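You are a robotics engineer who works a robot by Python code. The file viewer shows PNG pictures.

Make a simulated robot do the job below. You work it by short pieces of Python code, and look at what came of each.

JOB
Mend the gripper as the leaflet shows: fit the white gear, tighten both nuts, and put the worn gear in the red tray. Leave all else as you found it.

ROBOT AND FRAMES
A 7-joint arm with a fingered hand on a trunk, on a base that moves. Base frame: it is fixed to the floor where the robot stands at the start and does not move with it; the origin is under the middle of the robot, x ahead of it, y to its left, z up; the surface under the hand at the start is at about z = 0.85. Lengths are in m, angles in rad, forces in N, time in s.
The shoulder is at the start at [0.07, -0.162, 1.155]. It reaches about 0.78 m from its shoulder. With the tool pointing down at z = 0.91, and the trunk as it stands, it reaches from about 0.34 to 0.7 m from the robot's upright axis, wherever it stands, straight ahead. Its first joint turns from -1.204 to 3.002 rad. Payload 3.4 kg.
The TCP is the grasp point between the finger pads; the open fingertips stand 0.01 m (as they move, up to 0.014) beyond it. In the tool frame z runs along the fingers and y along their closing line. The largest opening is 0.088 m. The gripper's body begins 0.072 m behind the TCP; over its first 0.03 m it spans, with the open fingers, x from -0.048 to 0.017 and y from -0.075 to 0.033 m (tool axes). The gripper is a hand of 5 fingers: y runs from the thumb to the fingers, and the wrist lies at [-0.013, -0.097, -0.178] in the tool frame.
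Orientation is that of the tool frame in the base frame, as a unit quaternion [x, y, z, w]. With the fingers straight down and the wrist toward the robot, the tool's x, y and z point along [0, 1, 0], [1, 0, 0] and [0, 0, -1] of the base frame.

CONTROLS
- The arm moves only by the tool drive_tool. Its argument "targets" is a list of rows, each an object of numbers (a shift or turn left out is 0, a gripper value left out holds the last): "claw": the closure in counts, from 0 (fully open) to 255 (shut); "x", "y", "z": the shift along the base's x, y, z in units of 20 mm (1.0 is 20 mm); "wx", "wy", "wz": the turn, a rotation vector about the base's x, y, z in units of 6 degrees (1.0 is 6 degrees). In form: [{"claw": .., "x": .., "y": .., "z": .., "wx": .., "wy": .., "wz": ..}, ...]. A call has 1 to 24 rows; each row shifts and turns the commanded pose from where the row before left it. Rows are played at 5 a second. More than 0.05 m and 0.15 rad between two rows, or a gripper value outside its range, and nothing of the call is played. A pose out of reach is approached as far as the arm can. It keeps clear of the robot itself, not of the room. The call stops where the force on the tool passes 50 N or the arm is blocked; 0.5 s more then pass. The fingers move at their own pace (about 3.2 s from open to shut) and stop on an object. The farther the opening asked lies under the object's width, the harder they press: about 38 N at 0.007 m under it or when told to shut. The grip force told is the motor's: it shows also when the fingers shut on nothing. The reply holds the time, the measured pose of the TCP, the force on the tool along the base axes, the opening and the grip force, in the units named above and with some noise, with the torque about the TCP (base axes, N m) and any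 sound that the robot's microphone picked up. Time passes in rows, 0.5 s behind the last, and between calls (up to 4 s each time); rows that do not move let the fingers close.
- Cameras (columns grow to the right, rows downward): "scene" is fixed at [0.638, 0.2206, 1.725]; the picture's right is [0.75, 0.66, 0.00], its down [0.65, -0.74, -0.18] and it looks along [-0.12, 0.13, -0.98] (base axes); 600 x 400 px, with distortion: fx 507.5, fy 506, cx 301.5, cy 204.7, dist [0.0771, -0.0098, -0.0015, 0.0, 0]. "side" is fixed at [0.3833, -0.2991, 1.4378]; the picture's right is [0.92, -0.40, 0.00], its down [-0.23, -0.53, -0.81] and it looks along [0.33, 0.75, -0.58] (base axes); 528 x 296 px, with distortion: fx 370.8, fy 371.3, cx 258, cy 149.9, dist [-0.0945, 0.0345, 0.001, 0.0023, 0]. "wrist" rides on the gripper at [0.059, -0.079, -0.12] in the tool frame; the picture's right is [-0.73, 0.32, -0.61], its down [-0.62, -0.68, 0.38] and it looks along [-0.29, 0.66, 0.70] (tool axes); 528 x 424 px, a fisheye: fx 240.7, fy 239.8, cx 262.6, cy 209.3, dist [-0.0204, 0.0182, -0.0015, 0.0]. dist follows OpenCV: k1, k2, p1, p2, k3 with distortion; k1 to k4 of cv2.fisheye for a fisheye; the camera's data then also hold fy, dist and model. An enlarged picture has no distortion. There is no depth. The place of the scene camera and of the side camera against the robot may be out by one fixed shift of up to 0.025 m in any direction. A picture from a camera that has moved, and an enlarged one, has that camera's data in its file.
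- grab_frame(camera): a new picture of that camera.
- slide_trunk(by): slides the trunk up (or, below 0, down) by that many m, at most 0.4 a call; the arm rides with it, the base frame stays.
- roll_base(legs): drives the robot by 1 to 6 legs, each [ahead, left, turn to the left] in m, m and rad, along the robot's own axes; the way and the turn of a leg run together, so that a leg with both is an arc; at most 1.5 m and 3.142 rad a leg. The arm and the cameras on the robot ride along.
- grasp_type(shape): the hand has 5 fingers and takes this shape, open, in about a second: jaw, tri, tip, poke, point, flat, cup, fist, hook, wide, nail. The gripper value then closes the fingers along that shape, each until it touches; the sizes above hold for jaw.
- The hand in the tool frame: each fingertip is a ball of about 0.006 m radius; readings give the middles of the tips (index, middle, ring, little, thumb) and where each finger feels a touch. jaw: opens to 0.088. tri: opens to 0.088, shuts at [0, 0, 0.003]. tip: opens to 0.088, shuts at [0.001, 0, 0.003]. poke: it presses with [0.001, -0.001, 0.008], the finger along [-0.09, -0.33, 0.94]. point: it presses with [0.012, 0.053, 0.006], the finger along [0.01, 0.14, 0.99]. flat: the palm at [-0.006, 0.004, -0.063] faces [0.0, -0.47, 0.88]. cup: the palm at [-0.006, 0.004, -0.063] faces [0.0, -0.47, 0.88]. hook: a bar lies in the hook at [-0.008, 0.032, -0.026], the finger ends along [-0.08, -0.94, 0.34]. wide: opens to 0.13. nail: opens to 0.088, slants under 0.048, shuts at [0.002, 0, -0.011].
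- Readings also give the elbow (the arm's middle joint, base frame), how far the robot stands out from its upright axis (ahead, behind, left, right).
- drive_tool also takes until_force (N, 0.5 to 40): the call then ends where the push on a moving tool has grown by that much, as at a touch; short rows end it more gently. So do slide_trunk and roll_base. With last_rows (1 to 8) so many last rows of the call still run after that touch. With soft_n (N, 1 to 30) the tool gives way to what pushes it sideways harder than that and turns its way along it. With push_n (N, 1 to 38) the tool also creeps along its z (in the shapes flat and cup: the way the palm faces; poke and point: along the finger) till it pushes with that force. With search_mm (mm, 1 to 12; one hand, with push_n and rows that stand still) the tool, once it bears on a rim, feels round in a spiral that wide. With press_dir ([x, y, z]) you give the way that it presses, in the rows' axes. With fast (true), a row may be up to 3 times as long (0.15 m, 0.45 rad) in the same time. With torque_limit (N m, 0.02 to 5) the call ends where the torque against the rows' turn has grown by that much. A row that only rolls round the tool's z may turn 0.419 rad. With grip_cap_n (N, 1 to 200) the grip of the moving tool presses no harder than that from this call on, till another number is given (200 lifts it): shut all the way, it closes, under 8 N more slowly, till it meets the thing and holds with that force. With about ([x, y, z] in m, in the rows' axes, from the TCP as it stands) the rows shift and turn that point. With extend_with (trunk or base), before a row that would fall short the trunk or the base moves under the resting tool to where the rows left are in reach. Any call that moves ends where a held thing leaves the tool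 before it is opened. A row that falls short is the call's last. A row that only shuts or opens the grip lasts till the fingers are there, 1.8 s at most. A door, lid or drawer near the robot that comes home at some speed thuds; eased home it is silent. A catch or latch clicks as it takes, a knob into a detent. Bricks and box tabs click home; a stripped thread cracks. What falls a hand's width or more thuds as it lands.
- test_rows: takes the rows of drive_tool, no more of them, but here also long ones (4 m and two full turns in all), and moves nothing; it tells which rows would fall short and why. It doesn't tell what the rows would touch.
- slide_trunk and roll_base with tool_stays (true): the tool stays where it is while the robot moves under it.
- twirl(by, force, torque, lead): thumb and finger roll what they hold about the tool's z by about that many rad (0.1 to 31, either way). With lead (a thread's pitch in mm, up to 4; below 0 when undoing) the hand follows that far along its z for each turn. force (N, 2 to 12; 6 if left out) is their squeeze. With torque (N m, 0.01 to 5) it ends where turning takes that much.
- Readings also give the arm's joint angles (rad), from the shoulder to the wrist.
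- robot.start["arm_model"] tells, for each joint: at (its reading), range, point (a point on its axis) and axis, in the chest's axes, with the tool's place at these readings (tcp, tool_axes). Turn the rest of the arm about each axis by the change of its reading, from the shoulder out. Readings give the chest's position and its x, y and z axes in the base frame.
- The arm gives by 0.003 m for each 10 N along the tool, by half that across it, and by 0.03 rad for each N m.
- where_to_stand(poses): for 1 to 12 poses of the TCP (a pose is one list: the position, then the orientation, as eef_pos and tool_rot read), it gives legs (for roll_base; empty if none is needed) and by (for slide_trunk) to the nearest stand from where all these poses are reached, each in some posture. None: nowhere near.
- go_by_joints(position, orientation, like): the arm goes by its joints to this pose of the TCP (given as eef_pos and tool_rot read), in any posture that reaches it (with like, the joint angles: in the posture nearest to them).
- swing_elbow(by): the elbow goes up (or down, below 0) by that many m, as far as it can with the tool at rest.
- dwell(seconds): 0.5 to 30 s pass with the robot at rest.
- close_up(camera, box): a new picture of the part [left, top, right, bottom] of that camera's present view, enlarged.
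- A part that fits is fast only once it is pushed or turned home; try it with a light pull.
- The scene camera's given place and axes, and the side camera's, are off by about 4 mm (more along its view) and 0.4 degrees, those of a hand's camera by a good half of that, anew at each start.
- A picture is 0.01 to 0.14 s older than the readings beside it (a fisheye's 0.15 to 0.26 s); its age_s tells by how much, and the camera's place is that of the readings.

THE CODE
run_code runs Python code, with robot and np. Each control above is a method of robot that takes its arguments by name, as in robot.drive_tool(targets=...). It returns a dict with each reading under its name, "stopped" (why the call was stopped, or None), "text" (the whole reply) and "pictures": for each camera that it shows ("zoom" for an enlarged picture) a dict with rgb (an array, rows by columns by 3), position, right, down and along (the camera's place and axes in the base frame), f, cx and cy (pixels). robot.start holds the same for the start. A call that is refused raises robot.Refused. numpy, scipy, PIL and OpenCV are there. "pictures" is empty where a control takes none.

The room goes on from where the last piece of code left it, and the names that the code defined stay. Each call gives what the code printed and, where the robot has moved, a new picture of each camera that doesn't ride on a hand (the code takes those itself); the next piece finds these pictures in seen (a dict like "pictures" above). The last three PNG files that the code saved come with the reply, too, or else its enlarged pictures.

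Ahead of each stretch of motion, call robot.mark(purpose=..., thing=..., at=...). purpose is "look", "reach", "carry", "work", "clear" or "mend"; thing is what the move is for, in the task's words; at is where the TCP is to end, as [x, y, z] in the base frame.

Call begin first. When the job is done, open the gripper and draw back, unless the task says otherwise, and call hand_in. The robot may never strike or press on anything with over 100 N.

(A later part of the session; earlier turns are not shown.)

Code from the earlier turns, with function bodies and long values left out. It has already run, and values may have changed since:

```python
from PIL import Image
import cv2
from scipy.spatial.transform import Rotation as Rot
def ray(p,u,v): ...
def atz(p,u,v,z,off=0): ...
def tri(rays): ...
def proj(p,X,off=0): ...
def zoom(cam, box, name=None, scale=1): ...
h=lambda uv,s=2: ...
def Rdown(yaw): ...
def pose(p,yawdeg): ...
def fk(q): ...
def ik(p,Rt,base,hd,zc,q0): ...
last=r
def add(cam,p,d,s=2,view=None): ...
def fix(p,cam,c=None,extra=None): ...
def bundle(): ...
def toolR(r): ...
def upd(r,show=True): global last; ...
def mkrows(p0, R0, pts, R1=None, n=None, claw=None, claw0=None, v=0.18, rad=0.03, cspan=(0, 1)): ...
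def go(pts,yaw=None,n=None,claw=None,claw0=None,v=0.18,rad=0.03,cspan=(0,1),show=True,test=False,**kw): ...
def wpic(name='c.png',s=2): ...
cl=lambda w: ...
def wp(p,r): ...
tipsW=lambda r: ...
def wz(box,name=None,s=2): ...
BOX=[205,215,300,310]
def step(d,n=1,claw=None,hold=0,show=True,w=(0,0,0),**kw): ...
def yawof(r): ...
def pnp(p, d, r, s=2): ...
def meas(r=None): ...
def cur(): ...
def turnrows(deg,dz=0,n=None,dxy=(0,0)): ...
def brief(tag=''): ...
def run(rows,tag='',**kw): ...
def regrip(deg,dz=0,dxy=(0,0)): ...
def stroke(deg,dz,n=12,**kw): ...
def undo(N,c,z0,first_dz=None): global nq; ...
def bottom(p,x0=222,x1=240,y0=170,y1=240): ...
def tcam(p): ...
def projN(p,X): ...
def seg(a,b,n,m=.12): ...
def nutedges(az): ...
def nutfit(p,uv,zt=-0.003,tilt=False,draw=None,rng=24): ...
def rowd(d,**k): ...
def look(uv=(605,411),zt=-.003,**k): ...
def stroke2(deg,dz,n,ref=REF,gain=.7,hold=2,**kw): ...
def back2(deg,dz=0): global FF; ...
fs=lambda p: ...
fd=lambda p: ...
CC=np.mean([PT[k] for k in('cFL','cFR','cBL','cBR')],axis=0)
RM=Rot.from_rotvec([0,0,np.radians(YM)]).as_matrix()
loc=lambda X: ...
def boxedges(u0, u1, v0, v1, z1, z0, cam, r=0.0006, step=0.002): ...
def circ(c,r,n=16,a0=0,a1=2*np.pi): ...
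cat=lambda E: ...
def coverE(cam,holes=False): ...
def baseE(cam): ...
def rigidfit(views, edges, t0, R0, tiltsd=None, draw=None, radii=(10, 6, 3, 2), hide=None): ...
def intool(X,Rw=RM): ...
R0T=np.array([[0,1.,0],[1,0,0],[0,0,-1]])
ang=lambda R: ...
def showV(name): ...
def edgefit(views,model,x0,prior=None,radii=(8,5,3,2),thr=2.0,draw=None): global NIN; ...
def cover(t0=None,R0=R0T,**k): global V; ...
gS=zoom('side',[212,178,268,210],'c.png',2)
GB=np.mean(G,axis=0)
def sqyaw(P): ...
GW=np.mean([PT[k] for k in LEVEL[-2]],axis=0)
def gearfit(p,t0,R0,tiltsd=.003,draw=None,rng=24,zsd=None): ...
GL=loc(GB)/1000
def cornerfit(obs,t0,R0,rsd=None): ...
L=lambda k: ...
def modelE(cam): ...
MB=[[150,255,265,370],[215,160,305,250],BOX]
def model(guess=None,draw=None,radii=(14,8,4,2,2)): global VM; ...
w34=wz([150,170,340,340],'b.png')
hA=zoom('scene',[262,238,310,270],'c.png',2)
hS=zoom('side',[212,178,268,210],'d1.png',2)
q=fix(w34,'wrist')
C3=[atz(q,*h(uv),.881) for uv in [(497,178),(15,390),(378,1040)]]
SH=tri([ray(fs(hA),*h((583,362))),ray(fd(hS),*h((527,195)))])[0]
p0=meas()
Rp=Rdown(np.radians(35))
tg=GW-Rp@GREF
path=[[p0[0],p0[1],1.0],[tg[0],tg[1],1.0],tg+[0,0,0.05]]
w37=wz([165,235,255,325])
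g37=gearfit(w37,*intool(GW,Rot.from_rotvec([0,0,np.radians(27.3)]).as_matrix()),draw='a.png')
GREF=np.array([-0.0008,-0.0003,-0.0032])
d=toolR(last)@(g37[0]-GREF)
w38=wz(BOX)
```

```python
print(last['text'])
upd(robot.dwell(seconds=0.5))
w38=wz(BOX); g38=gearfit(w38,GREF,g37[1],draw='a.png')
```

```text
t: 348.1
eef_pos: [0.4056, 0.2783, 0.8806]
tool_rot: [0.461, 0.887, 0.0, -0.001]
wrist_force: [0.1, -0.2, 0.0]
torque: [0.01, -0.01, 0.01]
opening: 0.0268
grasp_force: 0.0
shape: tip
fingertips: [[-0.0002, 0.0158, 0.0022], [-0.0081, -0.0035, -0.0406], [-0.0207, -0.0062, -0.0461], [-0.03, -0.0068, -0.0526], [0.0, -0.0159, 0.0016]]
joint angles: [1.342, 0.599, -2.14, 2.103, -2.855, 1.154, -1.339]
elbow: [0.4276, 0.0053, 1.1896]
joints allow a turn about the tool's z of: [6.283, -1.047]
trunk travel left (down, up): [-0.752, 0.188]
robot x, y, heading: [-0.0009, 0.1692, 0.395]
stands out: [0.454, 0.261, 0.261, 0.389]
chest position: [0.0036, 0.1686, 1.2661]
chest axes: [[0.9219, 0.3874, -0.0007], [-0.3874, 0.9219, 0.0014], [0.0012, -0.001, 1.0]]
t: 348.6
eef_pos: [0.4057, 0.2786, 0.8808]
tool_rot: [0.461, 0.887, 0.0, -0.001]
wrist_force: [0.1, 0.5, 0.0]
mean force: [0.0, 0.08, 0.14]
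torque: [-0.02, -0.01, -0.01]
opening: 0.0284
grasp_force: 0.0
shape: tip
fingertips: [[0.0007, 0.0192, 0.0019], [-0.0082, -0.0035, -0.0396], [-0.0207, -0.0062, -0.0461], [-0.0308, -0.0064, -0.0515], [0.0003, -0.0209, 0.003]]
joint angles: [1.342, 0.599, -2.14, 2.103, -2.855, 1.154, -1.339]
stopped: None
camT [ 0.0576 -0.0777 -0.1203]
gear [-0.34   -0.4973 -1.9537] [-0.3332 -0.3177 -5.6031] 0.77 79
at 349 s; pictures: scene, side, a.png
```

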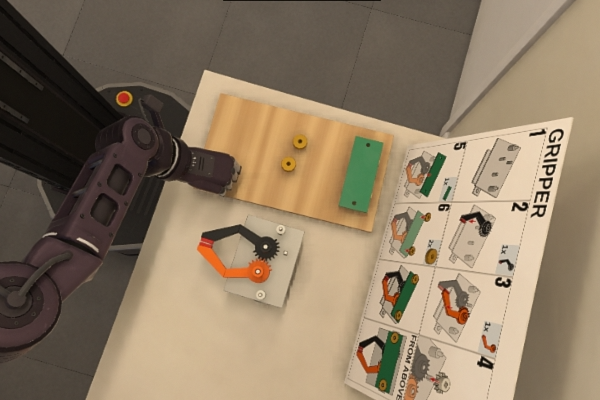

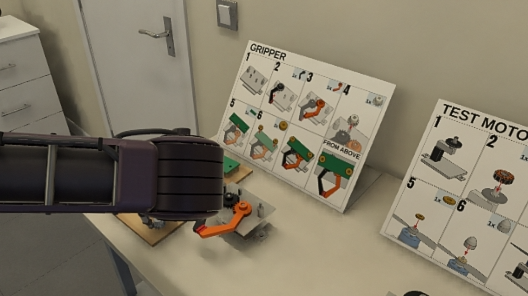

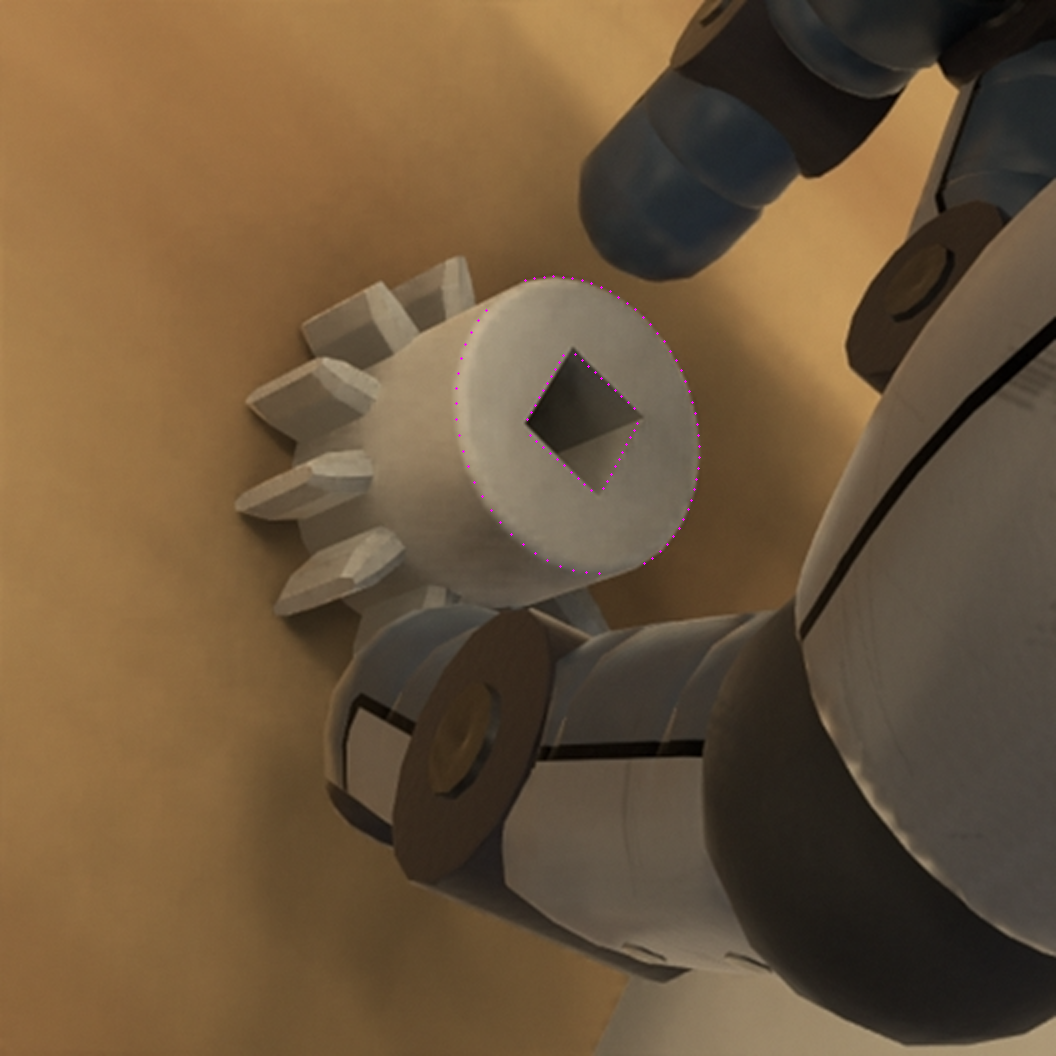

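```python
run([rowd([0,0,-0.0012],claw=cl(0.024)),dict(x=0.)])
w39=wz(BOX); g39=gearfit(w39,GREF,g37[1],draw='a.png')
run([dict(claw=cl(0.008))]+[dict(x=0.)]*3,grip_cap_n=9)
print(last['fingertips'])
w40=wz(BOX); g40=gearfit(w40,GREF,g37[1],draw='b.png'); r40=last
s40=zoom('side',[135,200,185,232],'c.png',2)
```

```text
t 349.5 [0.4063 0.2777 0.8802] yaw 35.1 F [-1.5, 0.3, -0.4] T [-0.03, 0.02, -0.04] op 0.024 0.0 [] None {}
gear [-0.9279  0.661  -1.1889] [-0.1581 -0.2472 -6.4849] 0.8 82
 t 351.0 [0.4063 0.2776 0.8802] yaw 35.1 F [0.01, -0.03, 0.22] T [-0.01, -0.02, 0.0] op 0.0146 9.3 [[0.0012, 0.0093, 0.0027], [-0.0002, -0.0089, 0.0025]] None {}
[[0.0016, 0.0126, 0.0029], [-0.007, -0.0031, -0.0458], [-0.0215, -0.006, -0.0522], [-0.0298, -0.0051, -0.0564], [0.0003, -0.014, 0.0017]]
gear [-1.1289  0.4932 -0.5955] [-0.1515  0.0724 -2.0591] 0.8 70
at 351 s; pictures: scene, side, a.png, b.png, c.png
```

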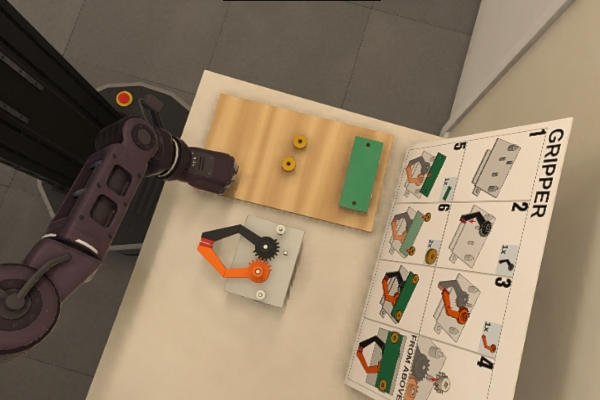

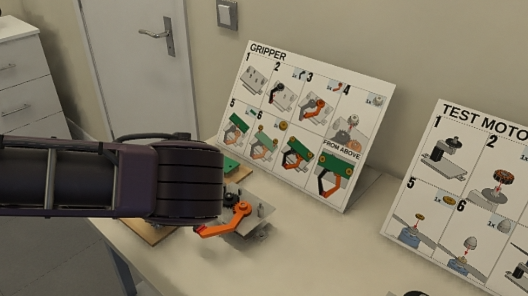

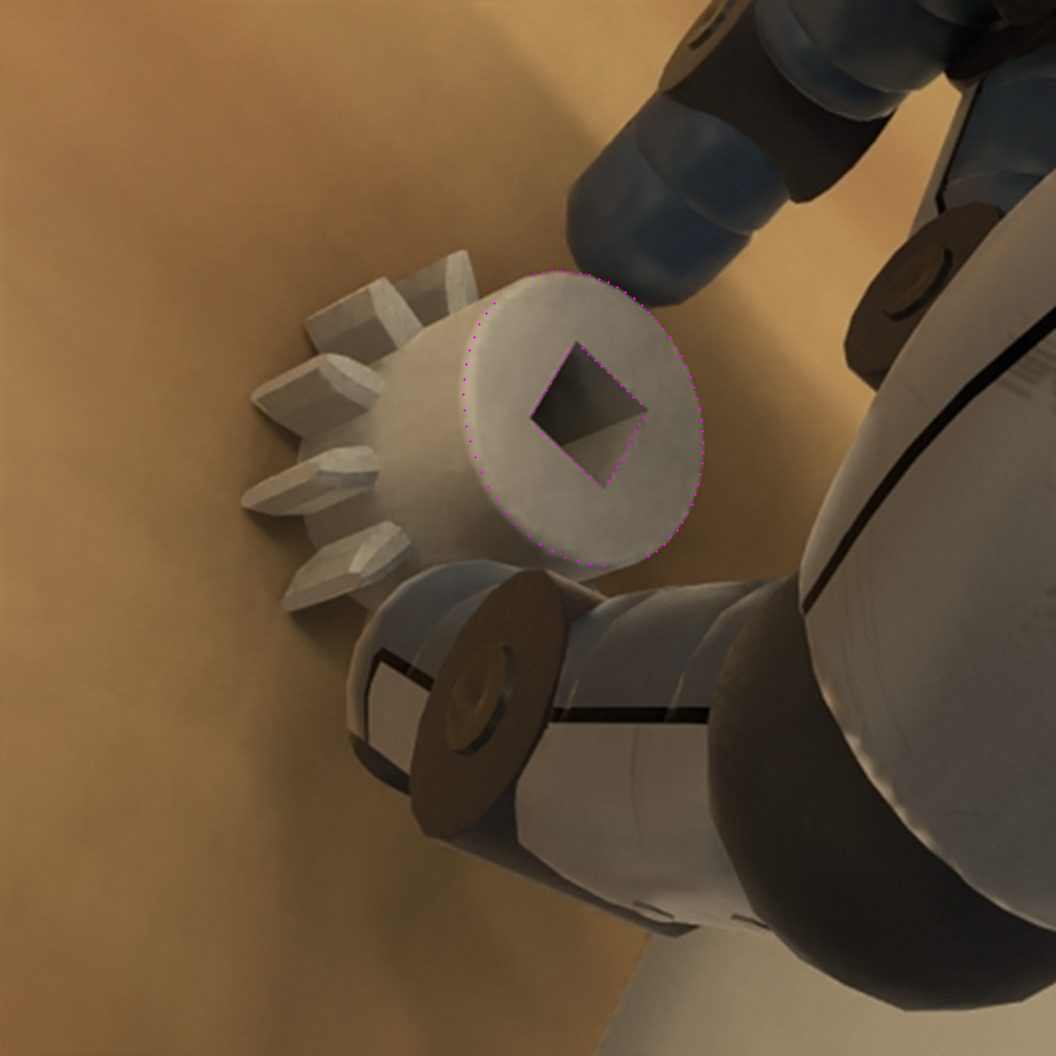

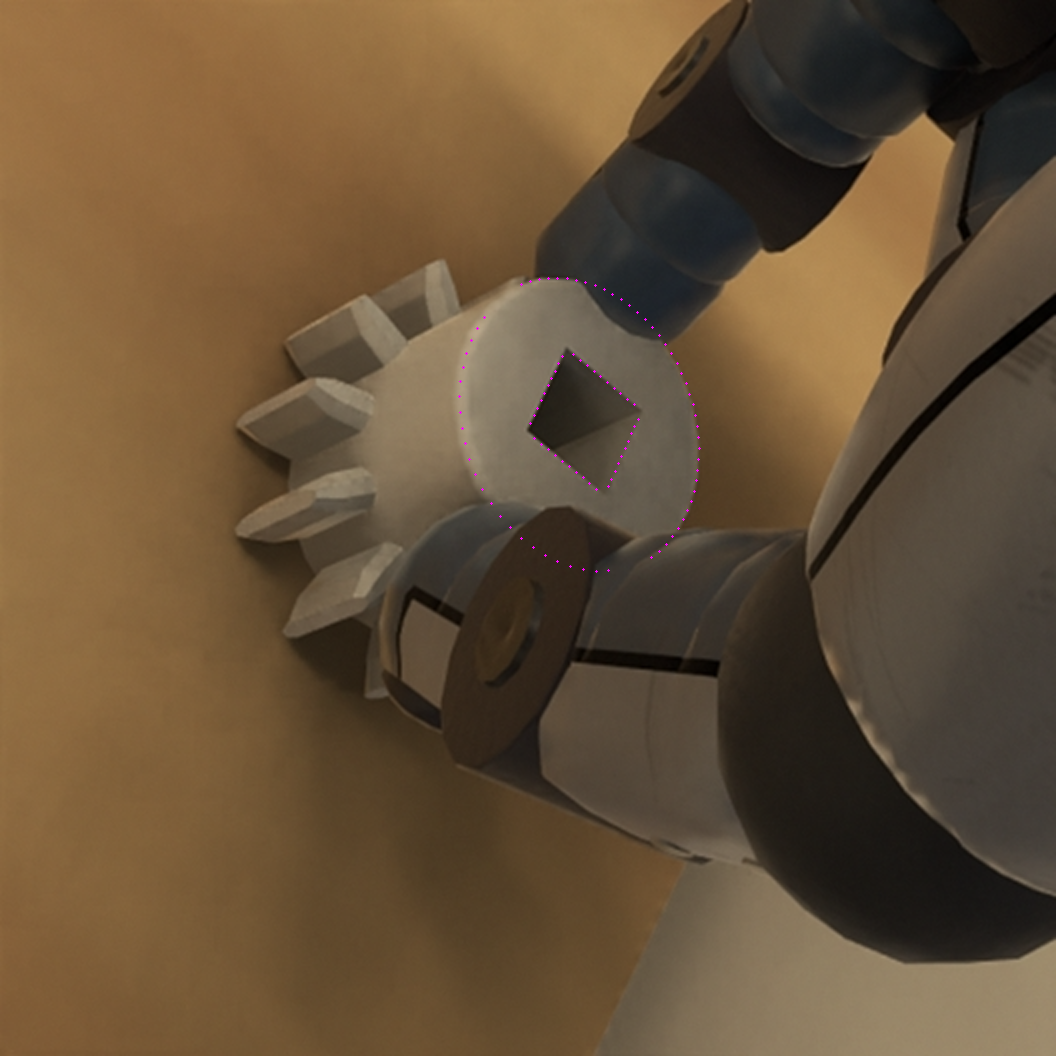

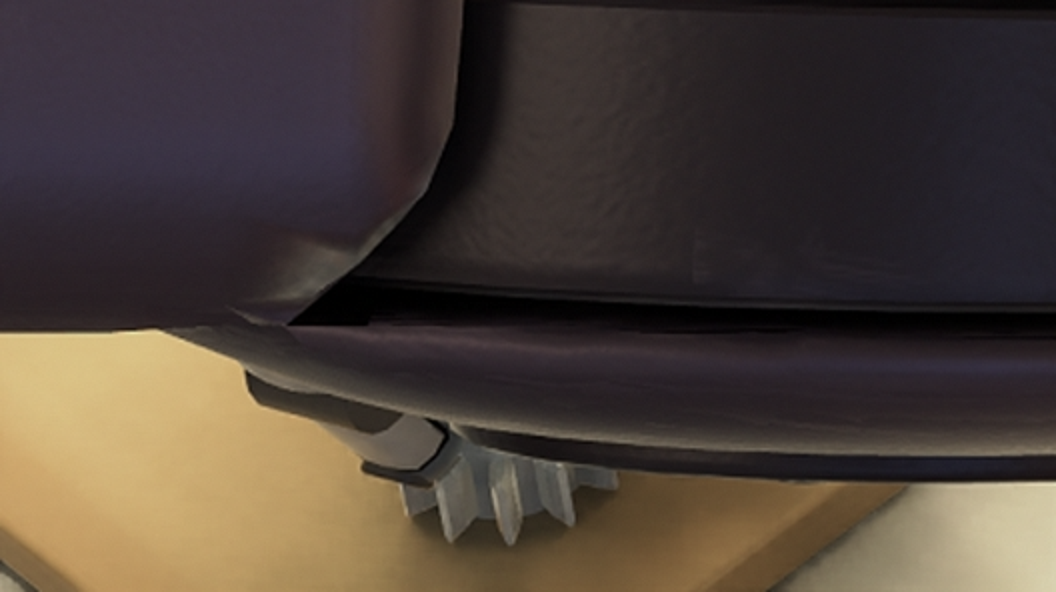

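```python
print(last['joint angles'],robot.test_rows(targets=[dict(z=-.12)])['text'])
robot.mark(purpose='mend',thing='white gear',at=[0.4062,0.2776,0.878])
run([dict(claw=cl(0.024)),dict(z=-0.0011/.02),dict(z=-0.0011/.02)])
print(last['joint angles'])
w41=wz(BOX); g41=gearfit(w41,GREF,g40[1],draw='a.png')
```

```text
[1.325, 0.607, -2.117, 2.103, -2.855, 1.159, -1.36] every row is in reach
fingertips at the last pose, as now bent (base frame): [[0.415, 0.287, 0.873], [0.407, 0.271, 0.922], [0.412, 0.258, 0.928], [0.418, 0.251, 0.933], [0.394, 0.271, 0.874]]
 t 352.8 [0.4066 0.2771 0.8781] yaw 35.0 F [0.6, -0.1, 0.1] T [-0.01, -0.01, -0.01] op 0.0244 0.0 [] None {}
[1.347, 0.593, -2.154, 2.094, -2.859, 1.145, -1.328]
gear [ 0.7082 -1.3516 -4.0989] [-0.1072  0.0214 -1.967 ] 0.8 83
at 353 s; pictures: scene, side, a.png
```

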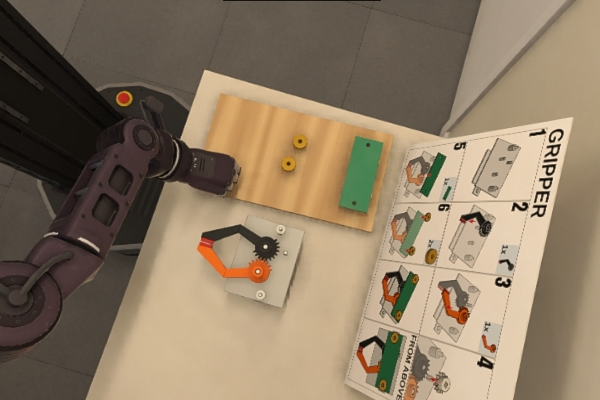

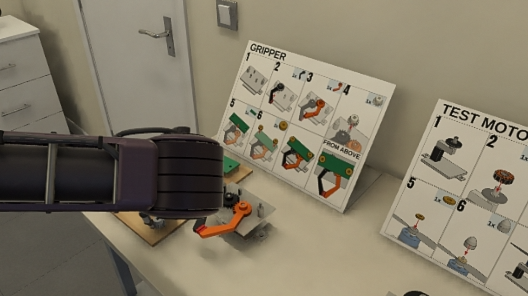

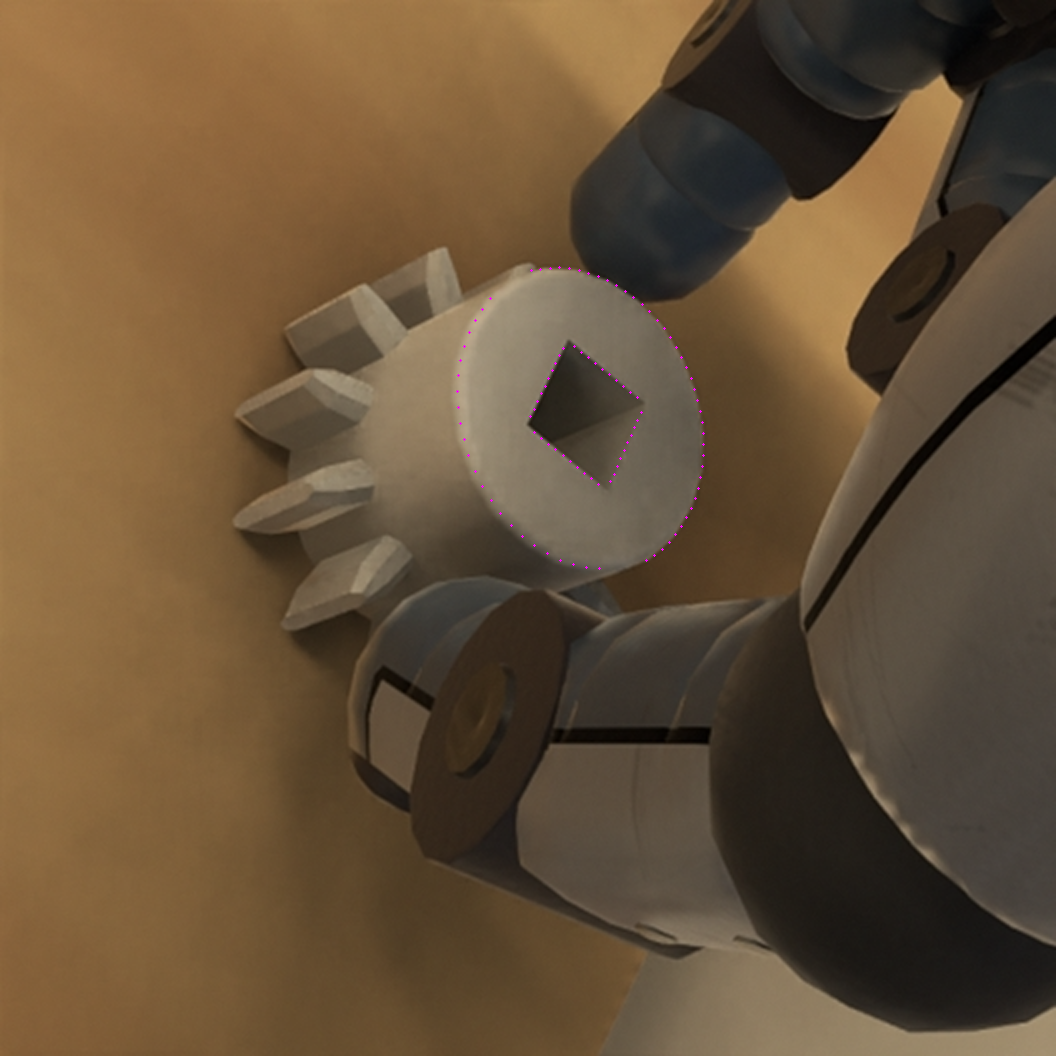

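```python
run([dict(claw=cl(0.008))]+[dict(x=0.)]*3,grip_cap_n=9)
print(last['fingertips'])
w42=wz(BOX); g42=gearfit(w42,GREF,g41[1],draw='b.png'); r42=last
s42=zoom('side',[135,200,185,232],'c.png',2)
```

```text
t 354.5 [0.4061 0.277  0.8781] yaw 35.2 F [0.03, -0.04, 0.1] T [0.0, -0.01, 0.01] op 0.0135 8.9 [[-0.0008, 0.0075, 0.0036], [-0.0001, -0.011, 0.003]] None {}
[[0.0015, 0.0112, 0.0026], [-0.0078, -0.0029, -0.0475], [-0.021, -0.0059, -0.053], [-0.0318, -0.0051, -0.0573], [-0.0007, -0.0147, 0.0022]]
gear [ 0.5493 -1.1156 -3.4101] [-0.1759  0.0871 -1.3923] 0.75 68
at 354 s; pictures: scene, side, b.png, c.png
```

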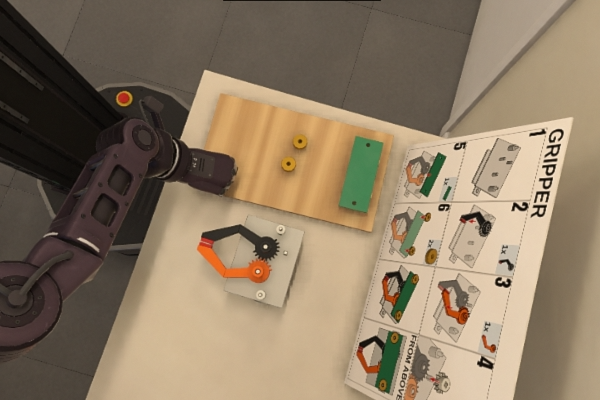

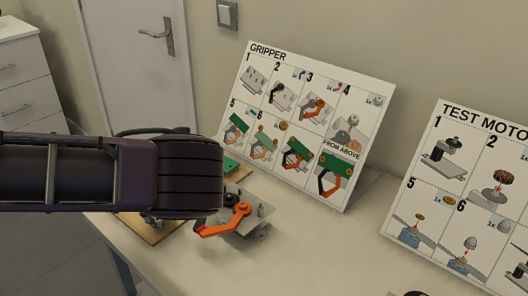

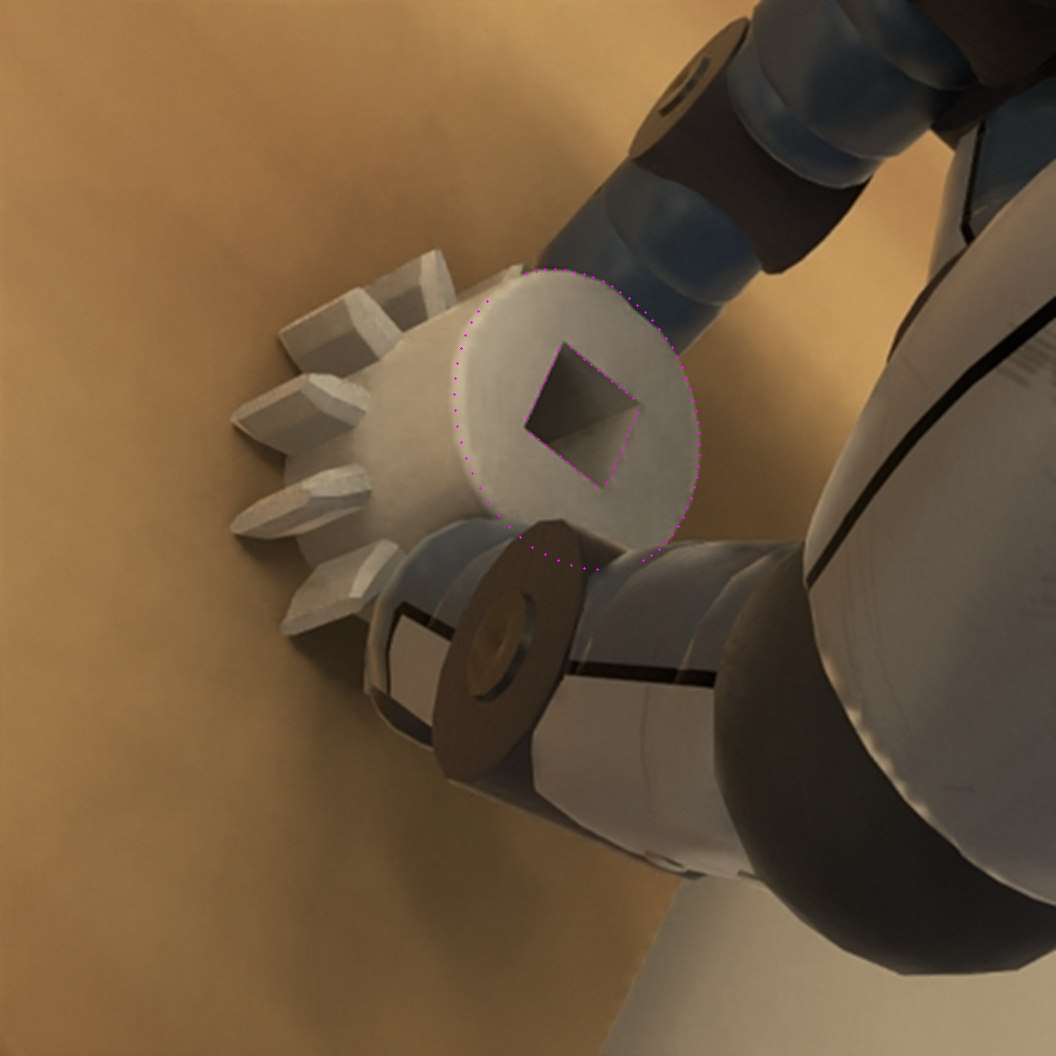

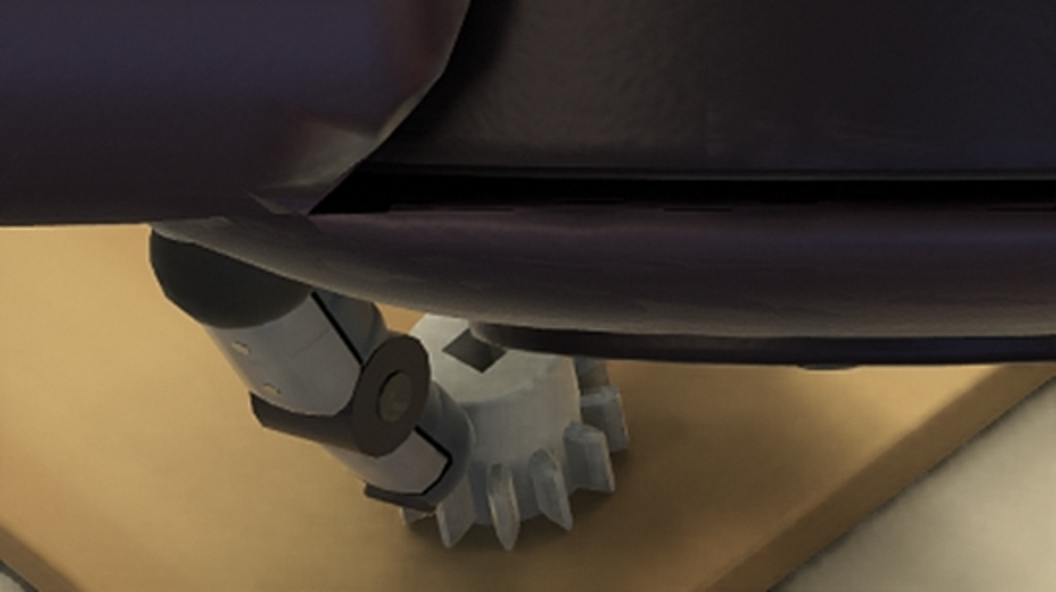

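```python
Ri=Rdown(np.radians(-63.8)); tg=GB-Ri@g42[0]+[-0.001,0.002,0]
robot.mark(purpose='carry',thing='white gear',at=list(map(float,tg)))
p0=meas(); path=[[p0[0],p0[1],0.995],[tg[0],tg[1],0.995],tg+[0,0,0.026]]
go(path,-63.8,test=True,n=20,rad=.04)
go(path,-63.8,n=20,rad=.04,show=False); brief(); print(last['joint angles'])
VM=[wz(b) for b in MB]; VM43=VM; r43=last
for p,n in zip(VM,'abc'): Image.fromarray(p['rgb']).resize((1056,1056),Image.BICUBIC).save(n+'.png')
g43=gearfit(VM[2],g42[0],g42[1])
```

```text
every row is in reach
fingertips at the last pose, as now bent (base frame): [[0.585, 0.24, 0.951], [0.572, 0.249, 1.002], [0.558, 0.246, 1.007], [0.549, 0.241, 1.011], [0.573, 0.263, 0.952]]
 t 358.8 [0.5791 0.2507 0.9542] yaw -63.8 F [-0.6, 0.2, -0.3] T [0.03, -0.02, 0.0] op 0.0135 9.3 [[-0.0005, 0.0085, 0.0047], [0.0, -0.0099, 0.0021]] None {}
[1.679, 0.168, -2.361, 1.187, -1.566, 1.417, -0.627]
gear [ 0.2849 -0.8333 -3.0534] [-0.13    0.2117 -1.0393] 0.88 78
at 359 s; pictures: scene, side, a.png, b.png, c.png
```

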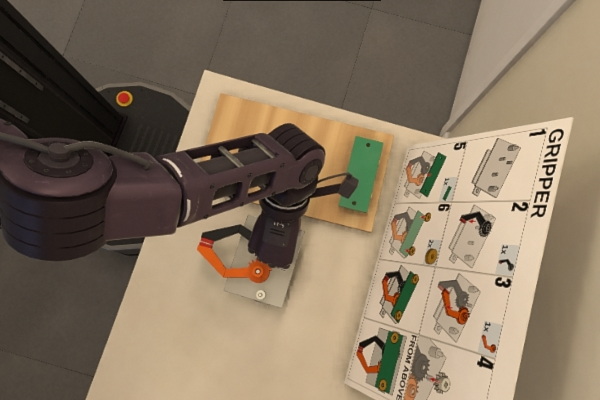

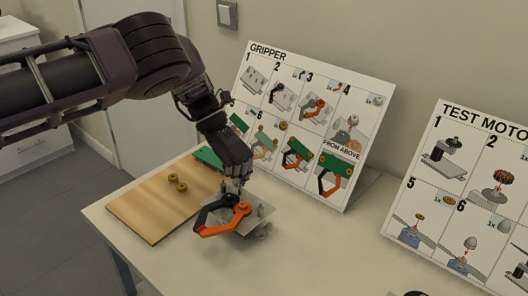

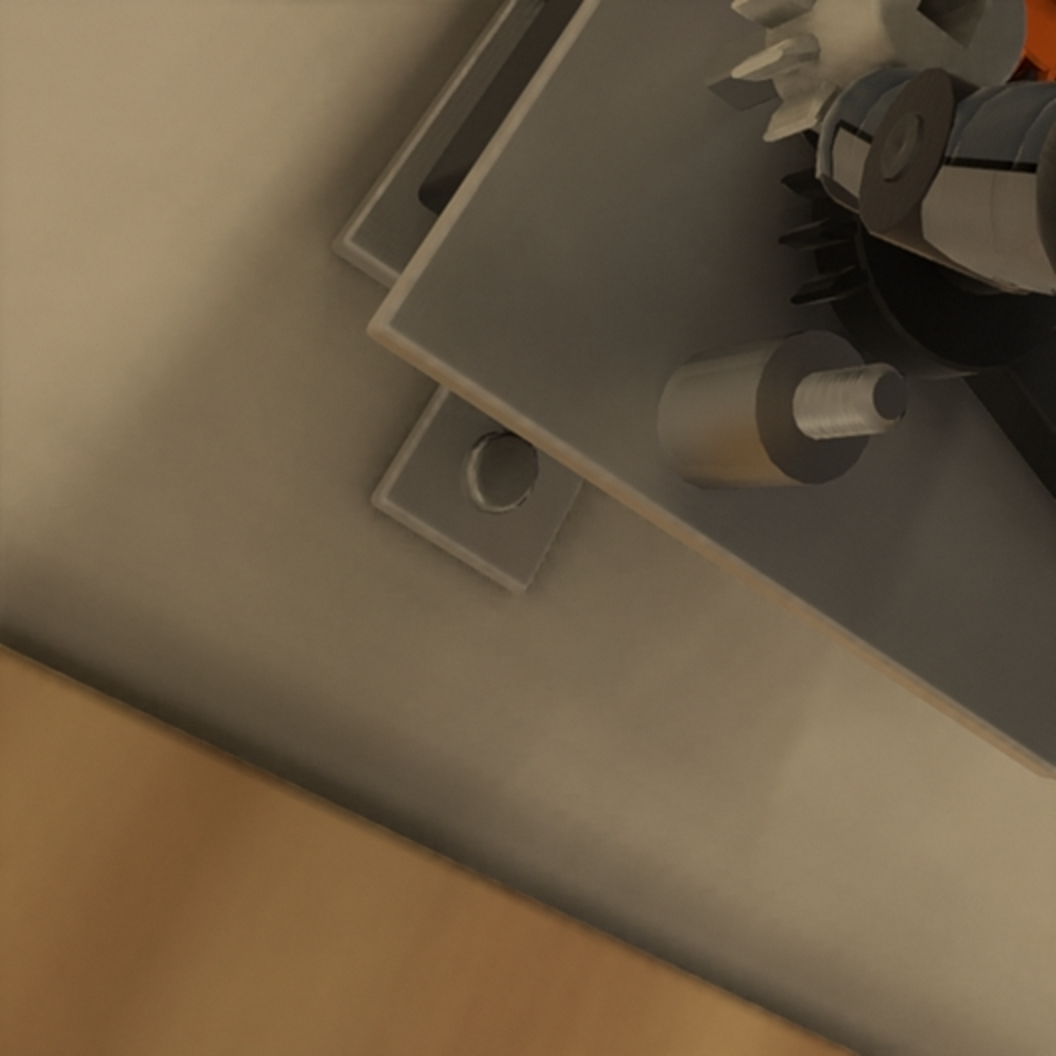

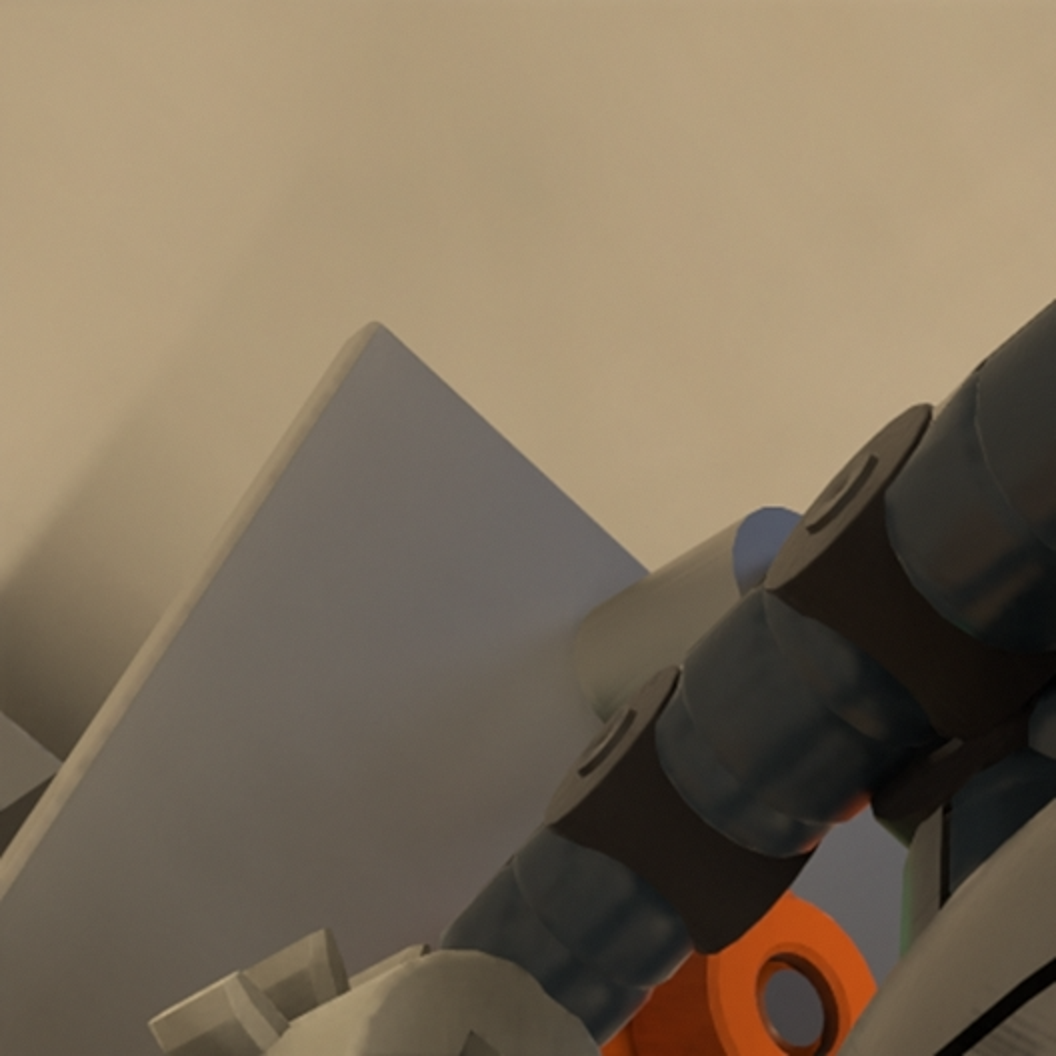

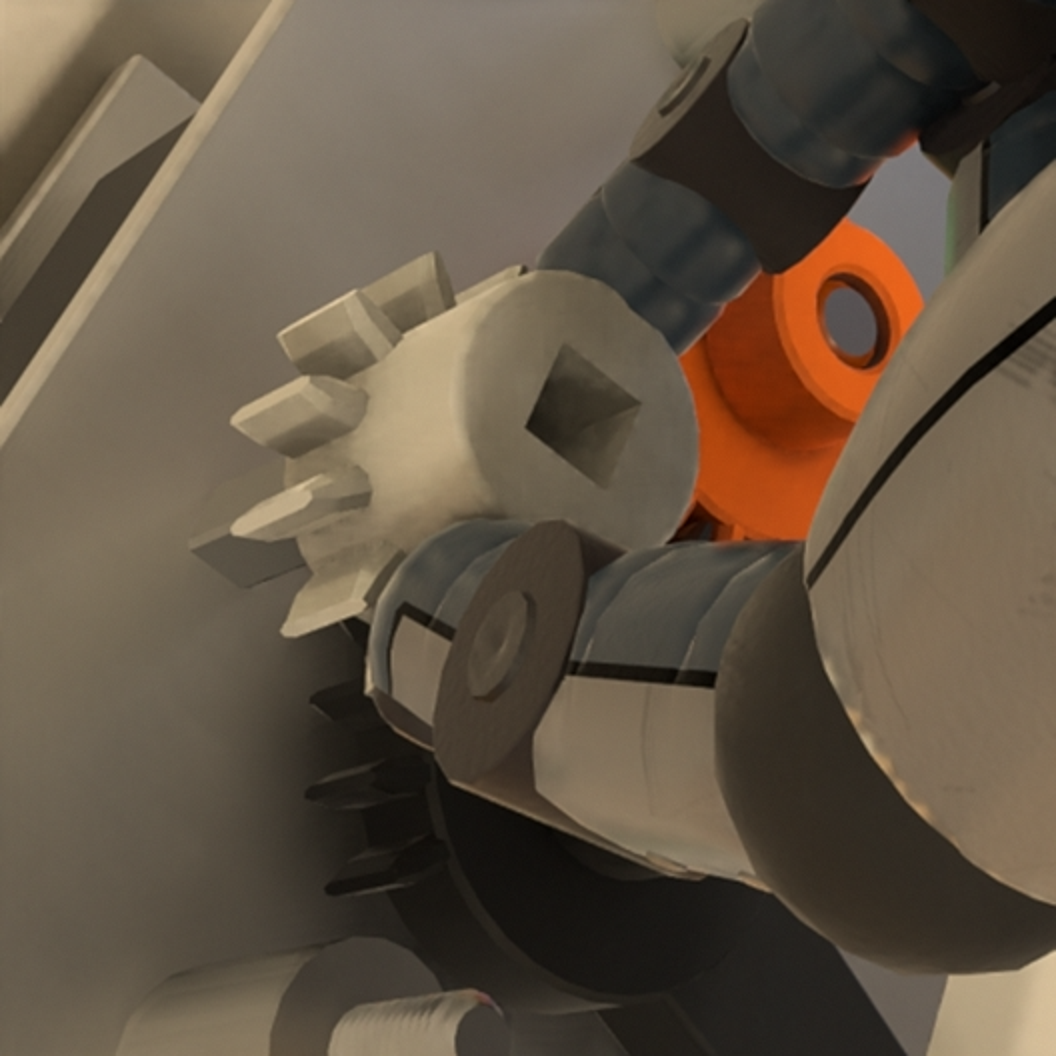

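```python
BBL=[.0364,.0636,-.0254]
def mpnp(sL,bBL,bBR,pO=None,VM_=None):
    W=VM_ or VM
    obs=[(tcam(W[0]),L('sL'),sL),(tcam(W[0]),BBL,bBL),(tcam(W[1]),L('bBR'),bBR)]+([(tcam(W[2]),L('pO'),pO)] if pO else [])
    t,Rm=cornerfit(obs,*intool(CC),rsd=.003); print('seat in tool',(t+Rm@GL)*1000,ang(Rm)); return t,Rm
m43=mpnp((888,395),(381,330),(378,319),(849,323))
def gear_on_ray(z):
    o,d=ray(tcam(VM[2]),*h((583,415.5))); return o+d*(z-o[2])/d[2]
SG=[222,172,258,204]
s43=zoom('side',SG)
def overlay(p,m,gt,gR,name,sc=3):
    im=cv2.resize(p['rgb'],None,fx=sc,fy=sc,interpolation=cv2.INTER_CUBIC); q=fd(p)
    W=lambda X: CC+RM@(m[1].T@(gt+gR@np.array(X)-m[0]))
    for k in range(12):
        a=np.radians(15+30*k)
        for z in (-.0108,-.0198):
            u=(proj(q,W([.014*np.cos(a),.014*np.sin(a),z]))+.5)*sc-.5; cv2.circle(im,(int(round(u[0])),int(round(u[1]))),2,(255,0,255),-1)
    for a,b in [(1,1),(1,-1),(-1,1),(-1,-1)]:
        u=(proj(q,W([a*.00335,b*.00335,0]))+.5)*sc-.5; cv2.circle(im,(int(round(u[0])),int(round(u[1]))),2,(0,255,255),-1)
    Image.fromarray(im).save(name)
gt=gear_on_ray(-.0034); gR=R0T@Rot.from_rotvec(np.radians([-.1,0,-1.5])).as_matrix(); print(gt*1000)
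print('gear top minus seat, model axes',(m43[1].T@(gt-m43[0])-GL)*1000, np.degrees(Rot.from_matrix(m43[1].T@gR).as_rotvec()))
overlay(s43,m43,gt,gR,'a.png')
overlay(gS,(np.zeros(3),np.eye(3)),GL,np.eye(3),'b.png')
```

```text
res [-0.5  1.3  1.  -0.  -0.5  0.3  0.1 -1.4  0.2 -0.4 -2.3]
seat in tool [ 0.5495  1.9513 23.5398] [ 0.0532  0.06   87.8826]
[ 0.5298 -1.1119 -3.4   ]
gear top minus seat, model axes [-0.1355  3.0944 26.9359] [ -0.1325   0.0161 -89.3826]
at 359 s; pictures: a.png, b.png
```

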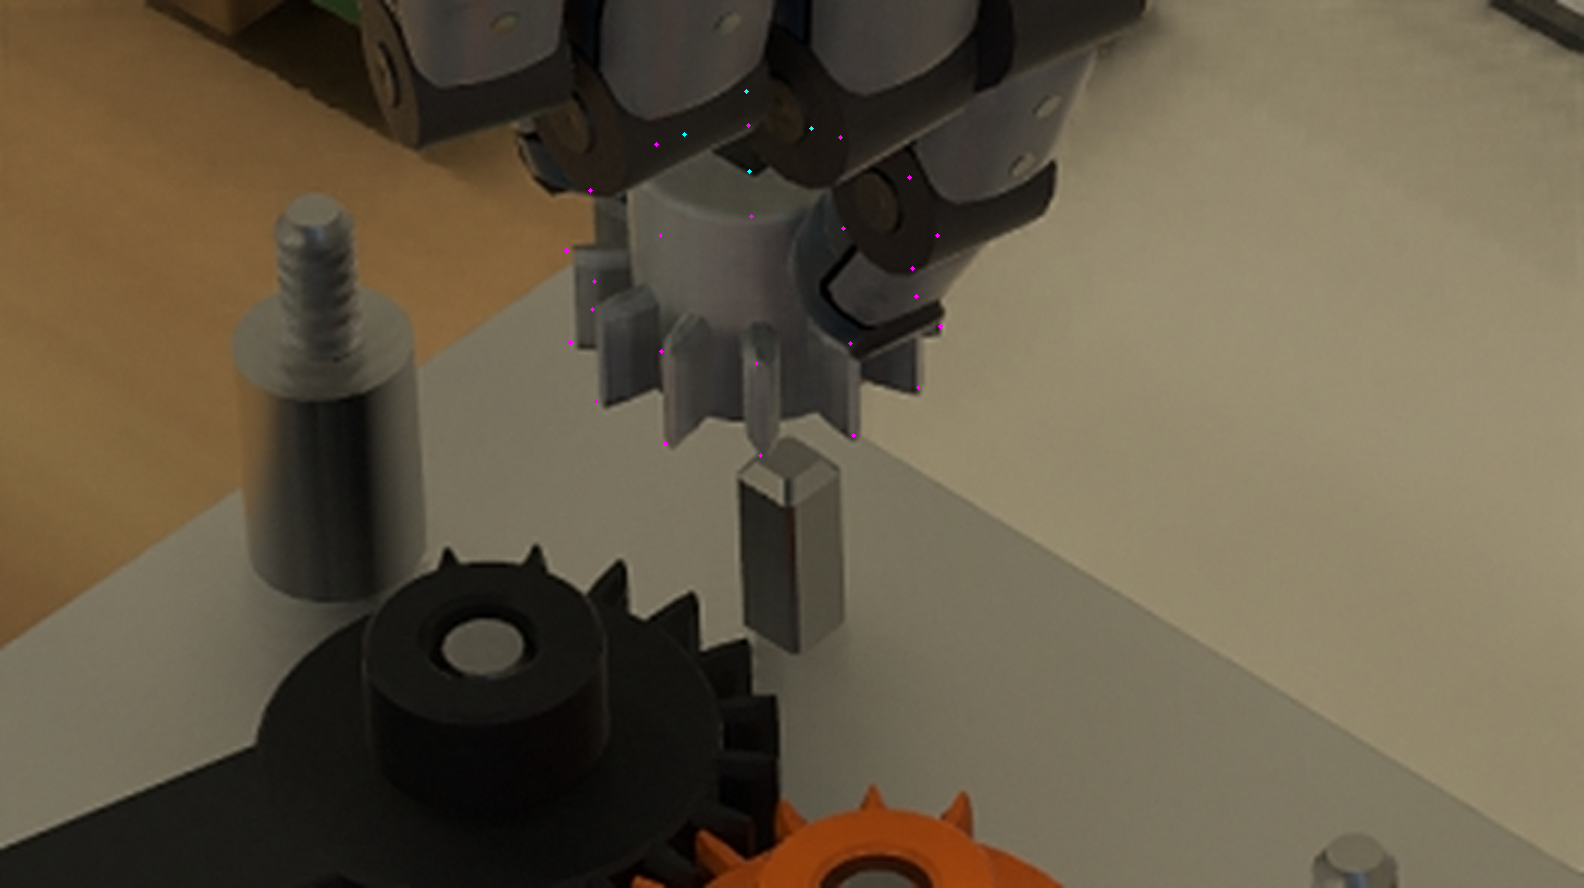

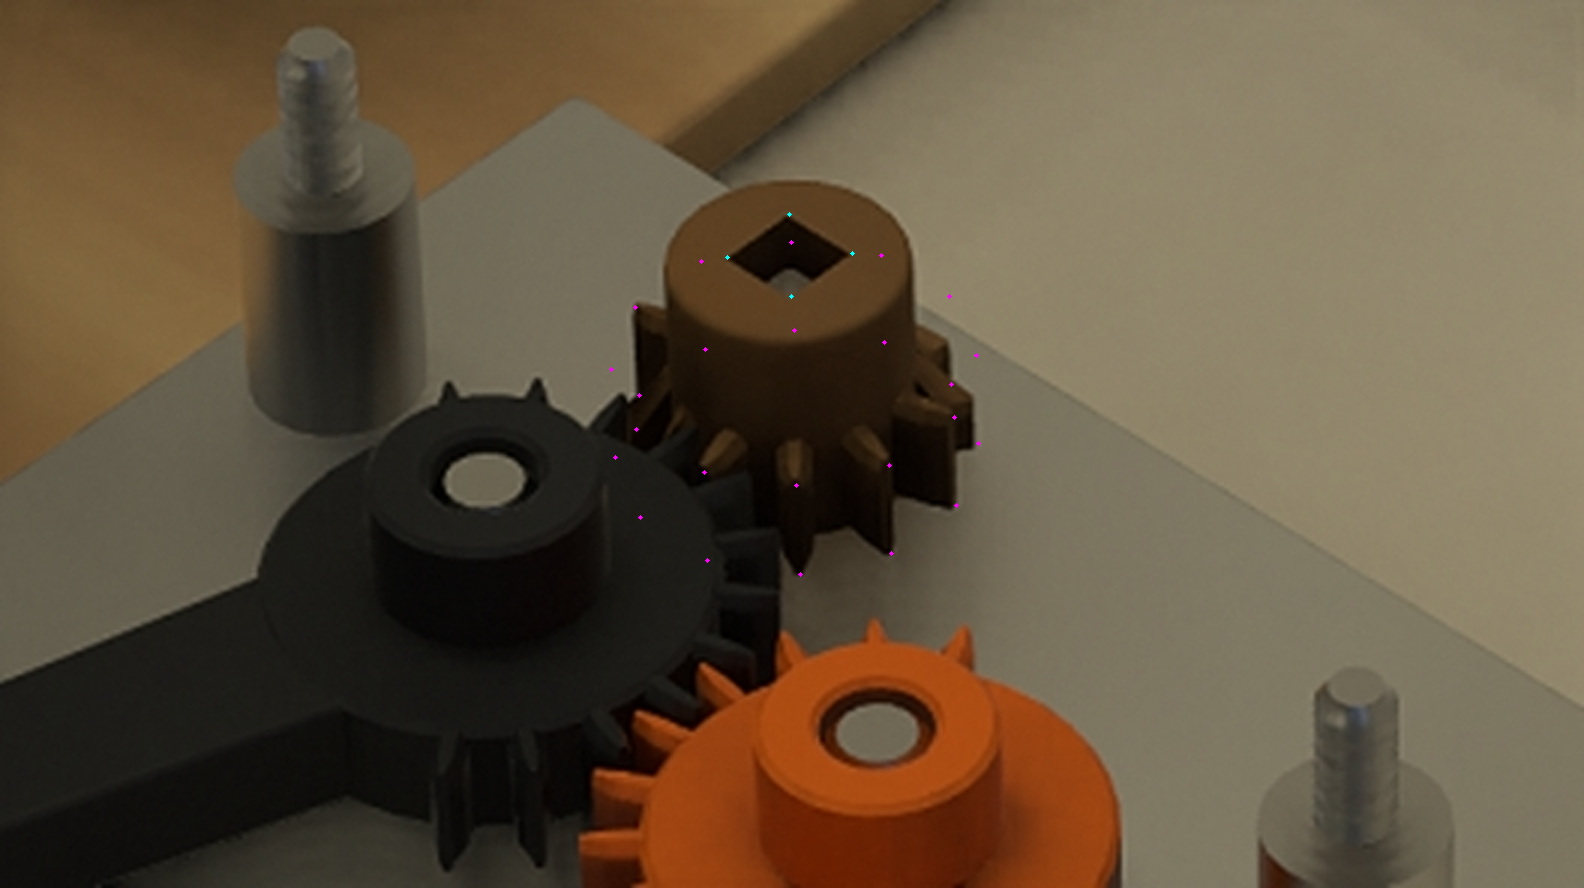

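```python
def mstep(d,n=3,wz_=0,hold=0,**kw):
    d=RM@np.array(d)/1000; t=np.linspace(0,1,n+1); s=np.diff(3*t**2-2*t**3)
    return run([rowd(d*k,wz=float(wz_*k/6)) for k in s]+[dict(x=0.)]*hold,**kw)
def track(pa,pb,uv,guess,r=22,R=22):
    a=np.round(h(uv)).astype(int); b=np.round(guess).astype(int); P=60
    A=np.pad(pa['rgb'],((P,P),(P,P),(0,0)),mode='edge'); B=np.pad(pb['rgb'],((P,P),(P,P),(0,0)),mode='edge')
    T=A[a[1]+P-r:a[1]+P+r+1,a[0]+P-r:a[0]+P+r+1]; S=B[b[1]+P-r-R:b[1]+P+r+R+1,b[0]+P-r-R:b[0]+P+r+R+1]
    M=cv2.matchTemplate(S,T,cv2.TM_CCOEFF_NORMED); M2=cv2.resize(M,None,fx=8,fy=8,interpolation=cv2.INTER_CUBIC)
    j,i=np.unravel_index(M2.argmax(),M2.shape); x=b+(np.array([i,j])+.5)/8-.5-R+(np.array(h(uv))-a)
    return tuple(x*2+.5),round(float(M2.max()),2)
LM=[(0,L('sL')),(0,np.array(BBL)),(1,L('bBR')),(2,L('pO'))]
state=dict(VM=VM43,uv=[(888,395),(381,330),(378,319),(849,323)],m=m43,r=r43)
def measure(name='a.png'):
    global VM,state
    VM=[wz(b) for b in MB]
    Ra,Rb=toolR(state['r']),toolR(last); t0=Rb.T@(meas(state['r'])+Ra@state['m'][0]-meas()); R0=Rb.T@Ra@state['m'][1]
    tr=[track(state['VM'][i],VM[i],uv,proj(tcam(VM[i]),t0+R0@X)) for (i,X),uv in zip(LM,state['uv'])]
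    print([(np.round(a).tolist(),s) for a,s in tr])
    m=mpnp(*[a for a,s in tr[:3]],tr[3][0] if tr[3][1]>.9 else None)
    state=dict(VM=VM,uv=[a for a,s in tr],m=m,r=last)
    sh=[np.array(track(VM43[2],VM[2],uv,h(uv),r=r_,R=12)[0])-uv for uv,r_ in [((583,415),40),((310,420),26),((330,510),20)]]; print('gear shift px',np.round(sh,1).tolist())
    o,d=ray(tcam(VM[2]),*h(np.array((583,415.5))+sh[0])); g=o+d*(-.0034-o[2])/d[2]
    e=(m[1].T@(g-m[0])-GL)*1000; print('gear minus seat',e,np.degrees(Rot.from_matrix(m[1].T@gR).as_rotvec()))
    overlay(zoom('side',SG),m,g,gR,name)
    Image.fromarray(np.hstack([p['rgb'] for p in VM])).save('b.png')
    return e
mstep([0.05,-2.85,-8.3],n=4,wz_=-0.4)
e=measure()
```

```text
t 360.0 [0.5807 0.2469 0.9454] yaw -64.2 F [-0.6, 0.6, -0.3] T [0.02, 0.02, 0.01] op 0.0131 9.5 [[0.0002, 0.0087, 0.0037], [-0.001, -0.0097, 0.0016]] None {}
[([951.0, 430.0], 0.96), ([404.0, 366.0], 0.98), ([418.0, 290.0], 1.0), ([918.0, 316.0], 0.56)]
res [-0.3  0.4  0.6 -0.1 -0.2 -0.3  0.4  0.2 -0.8]
seat in tool [ 0.1613 -1.7238 12.9188] [ 0.6477  0.3417 88.7169]
gear shift px [[9.4, 2.1], [9.4, 17.4], [15.4, 17.1]]
gear minus seat [-0.2107 -0.73   16.3287] [ -0.7249  -0.2737 -90.2173]
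at 360 s; pictures: scene, side, a.png, b.png
```

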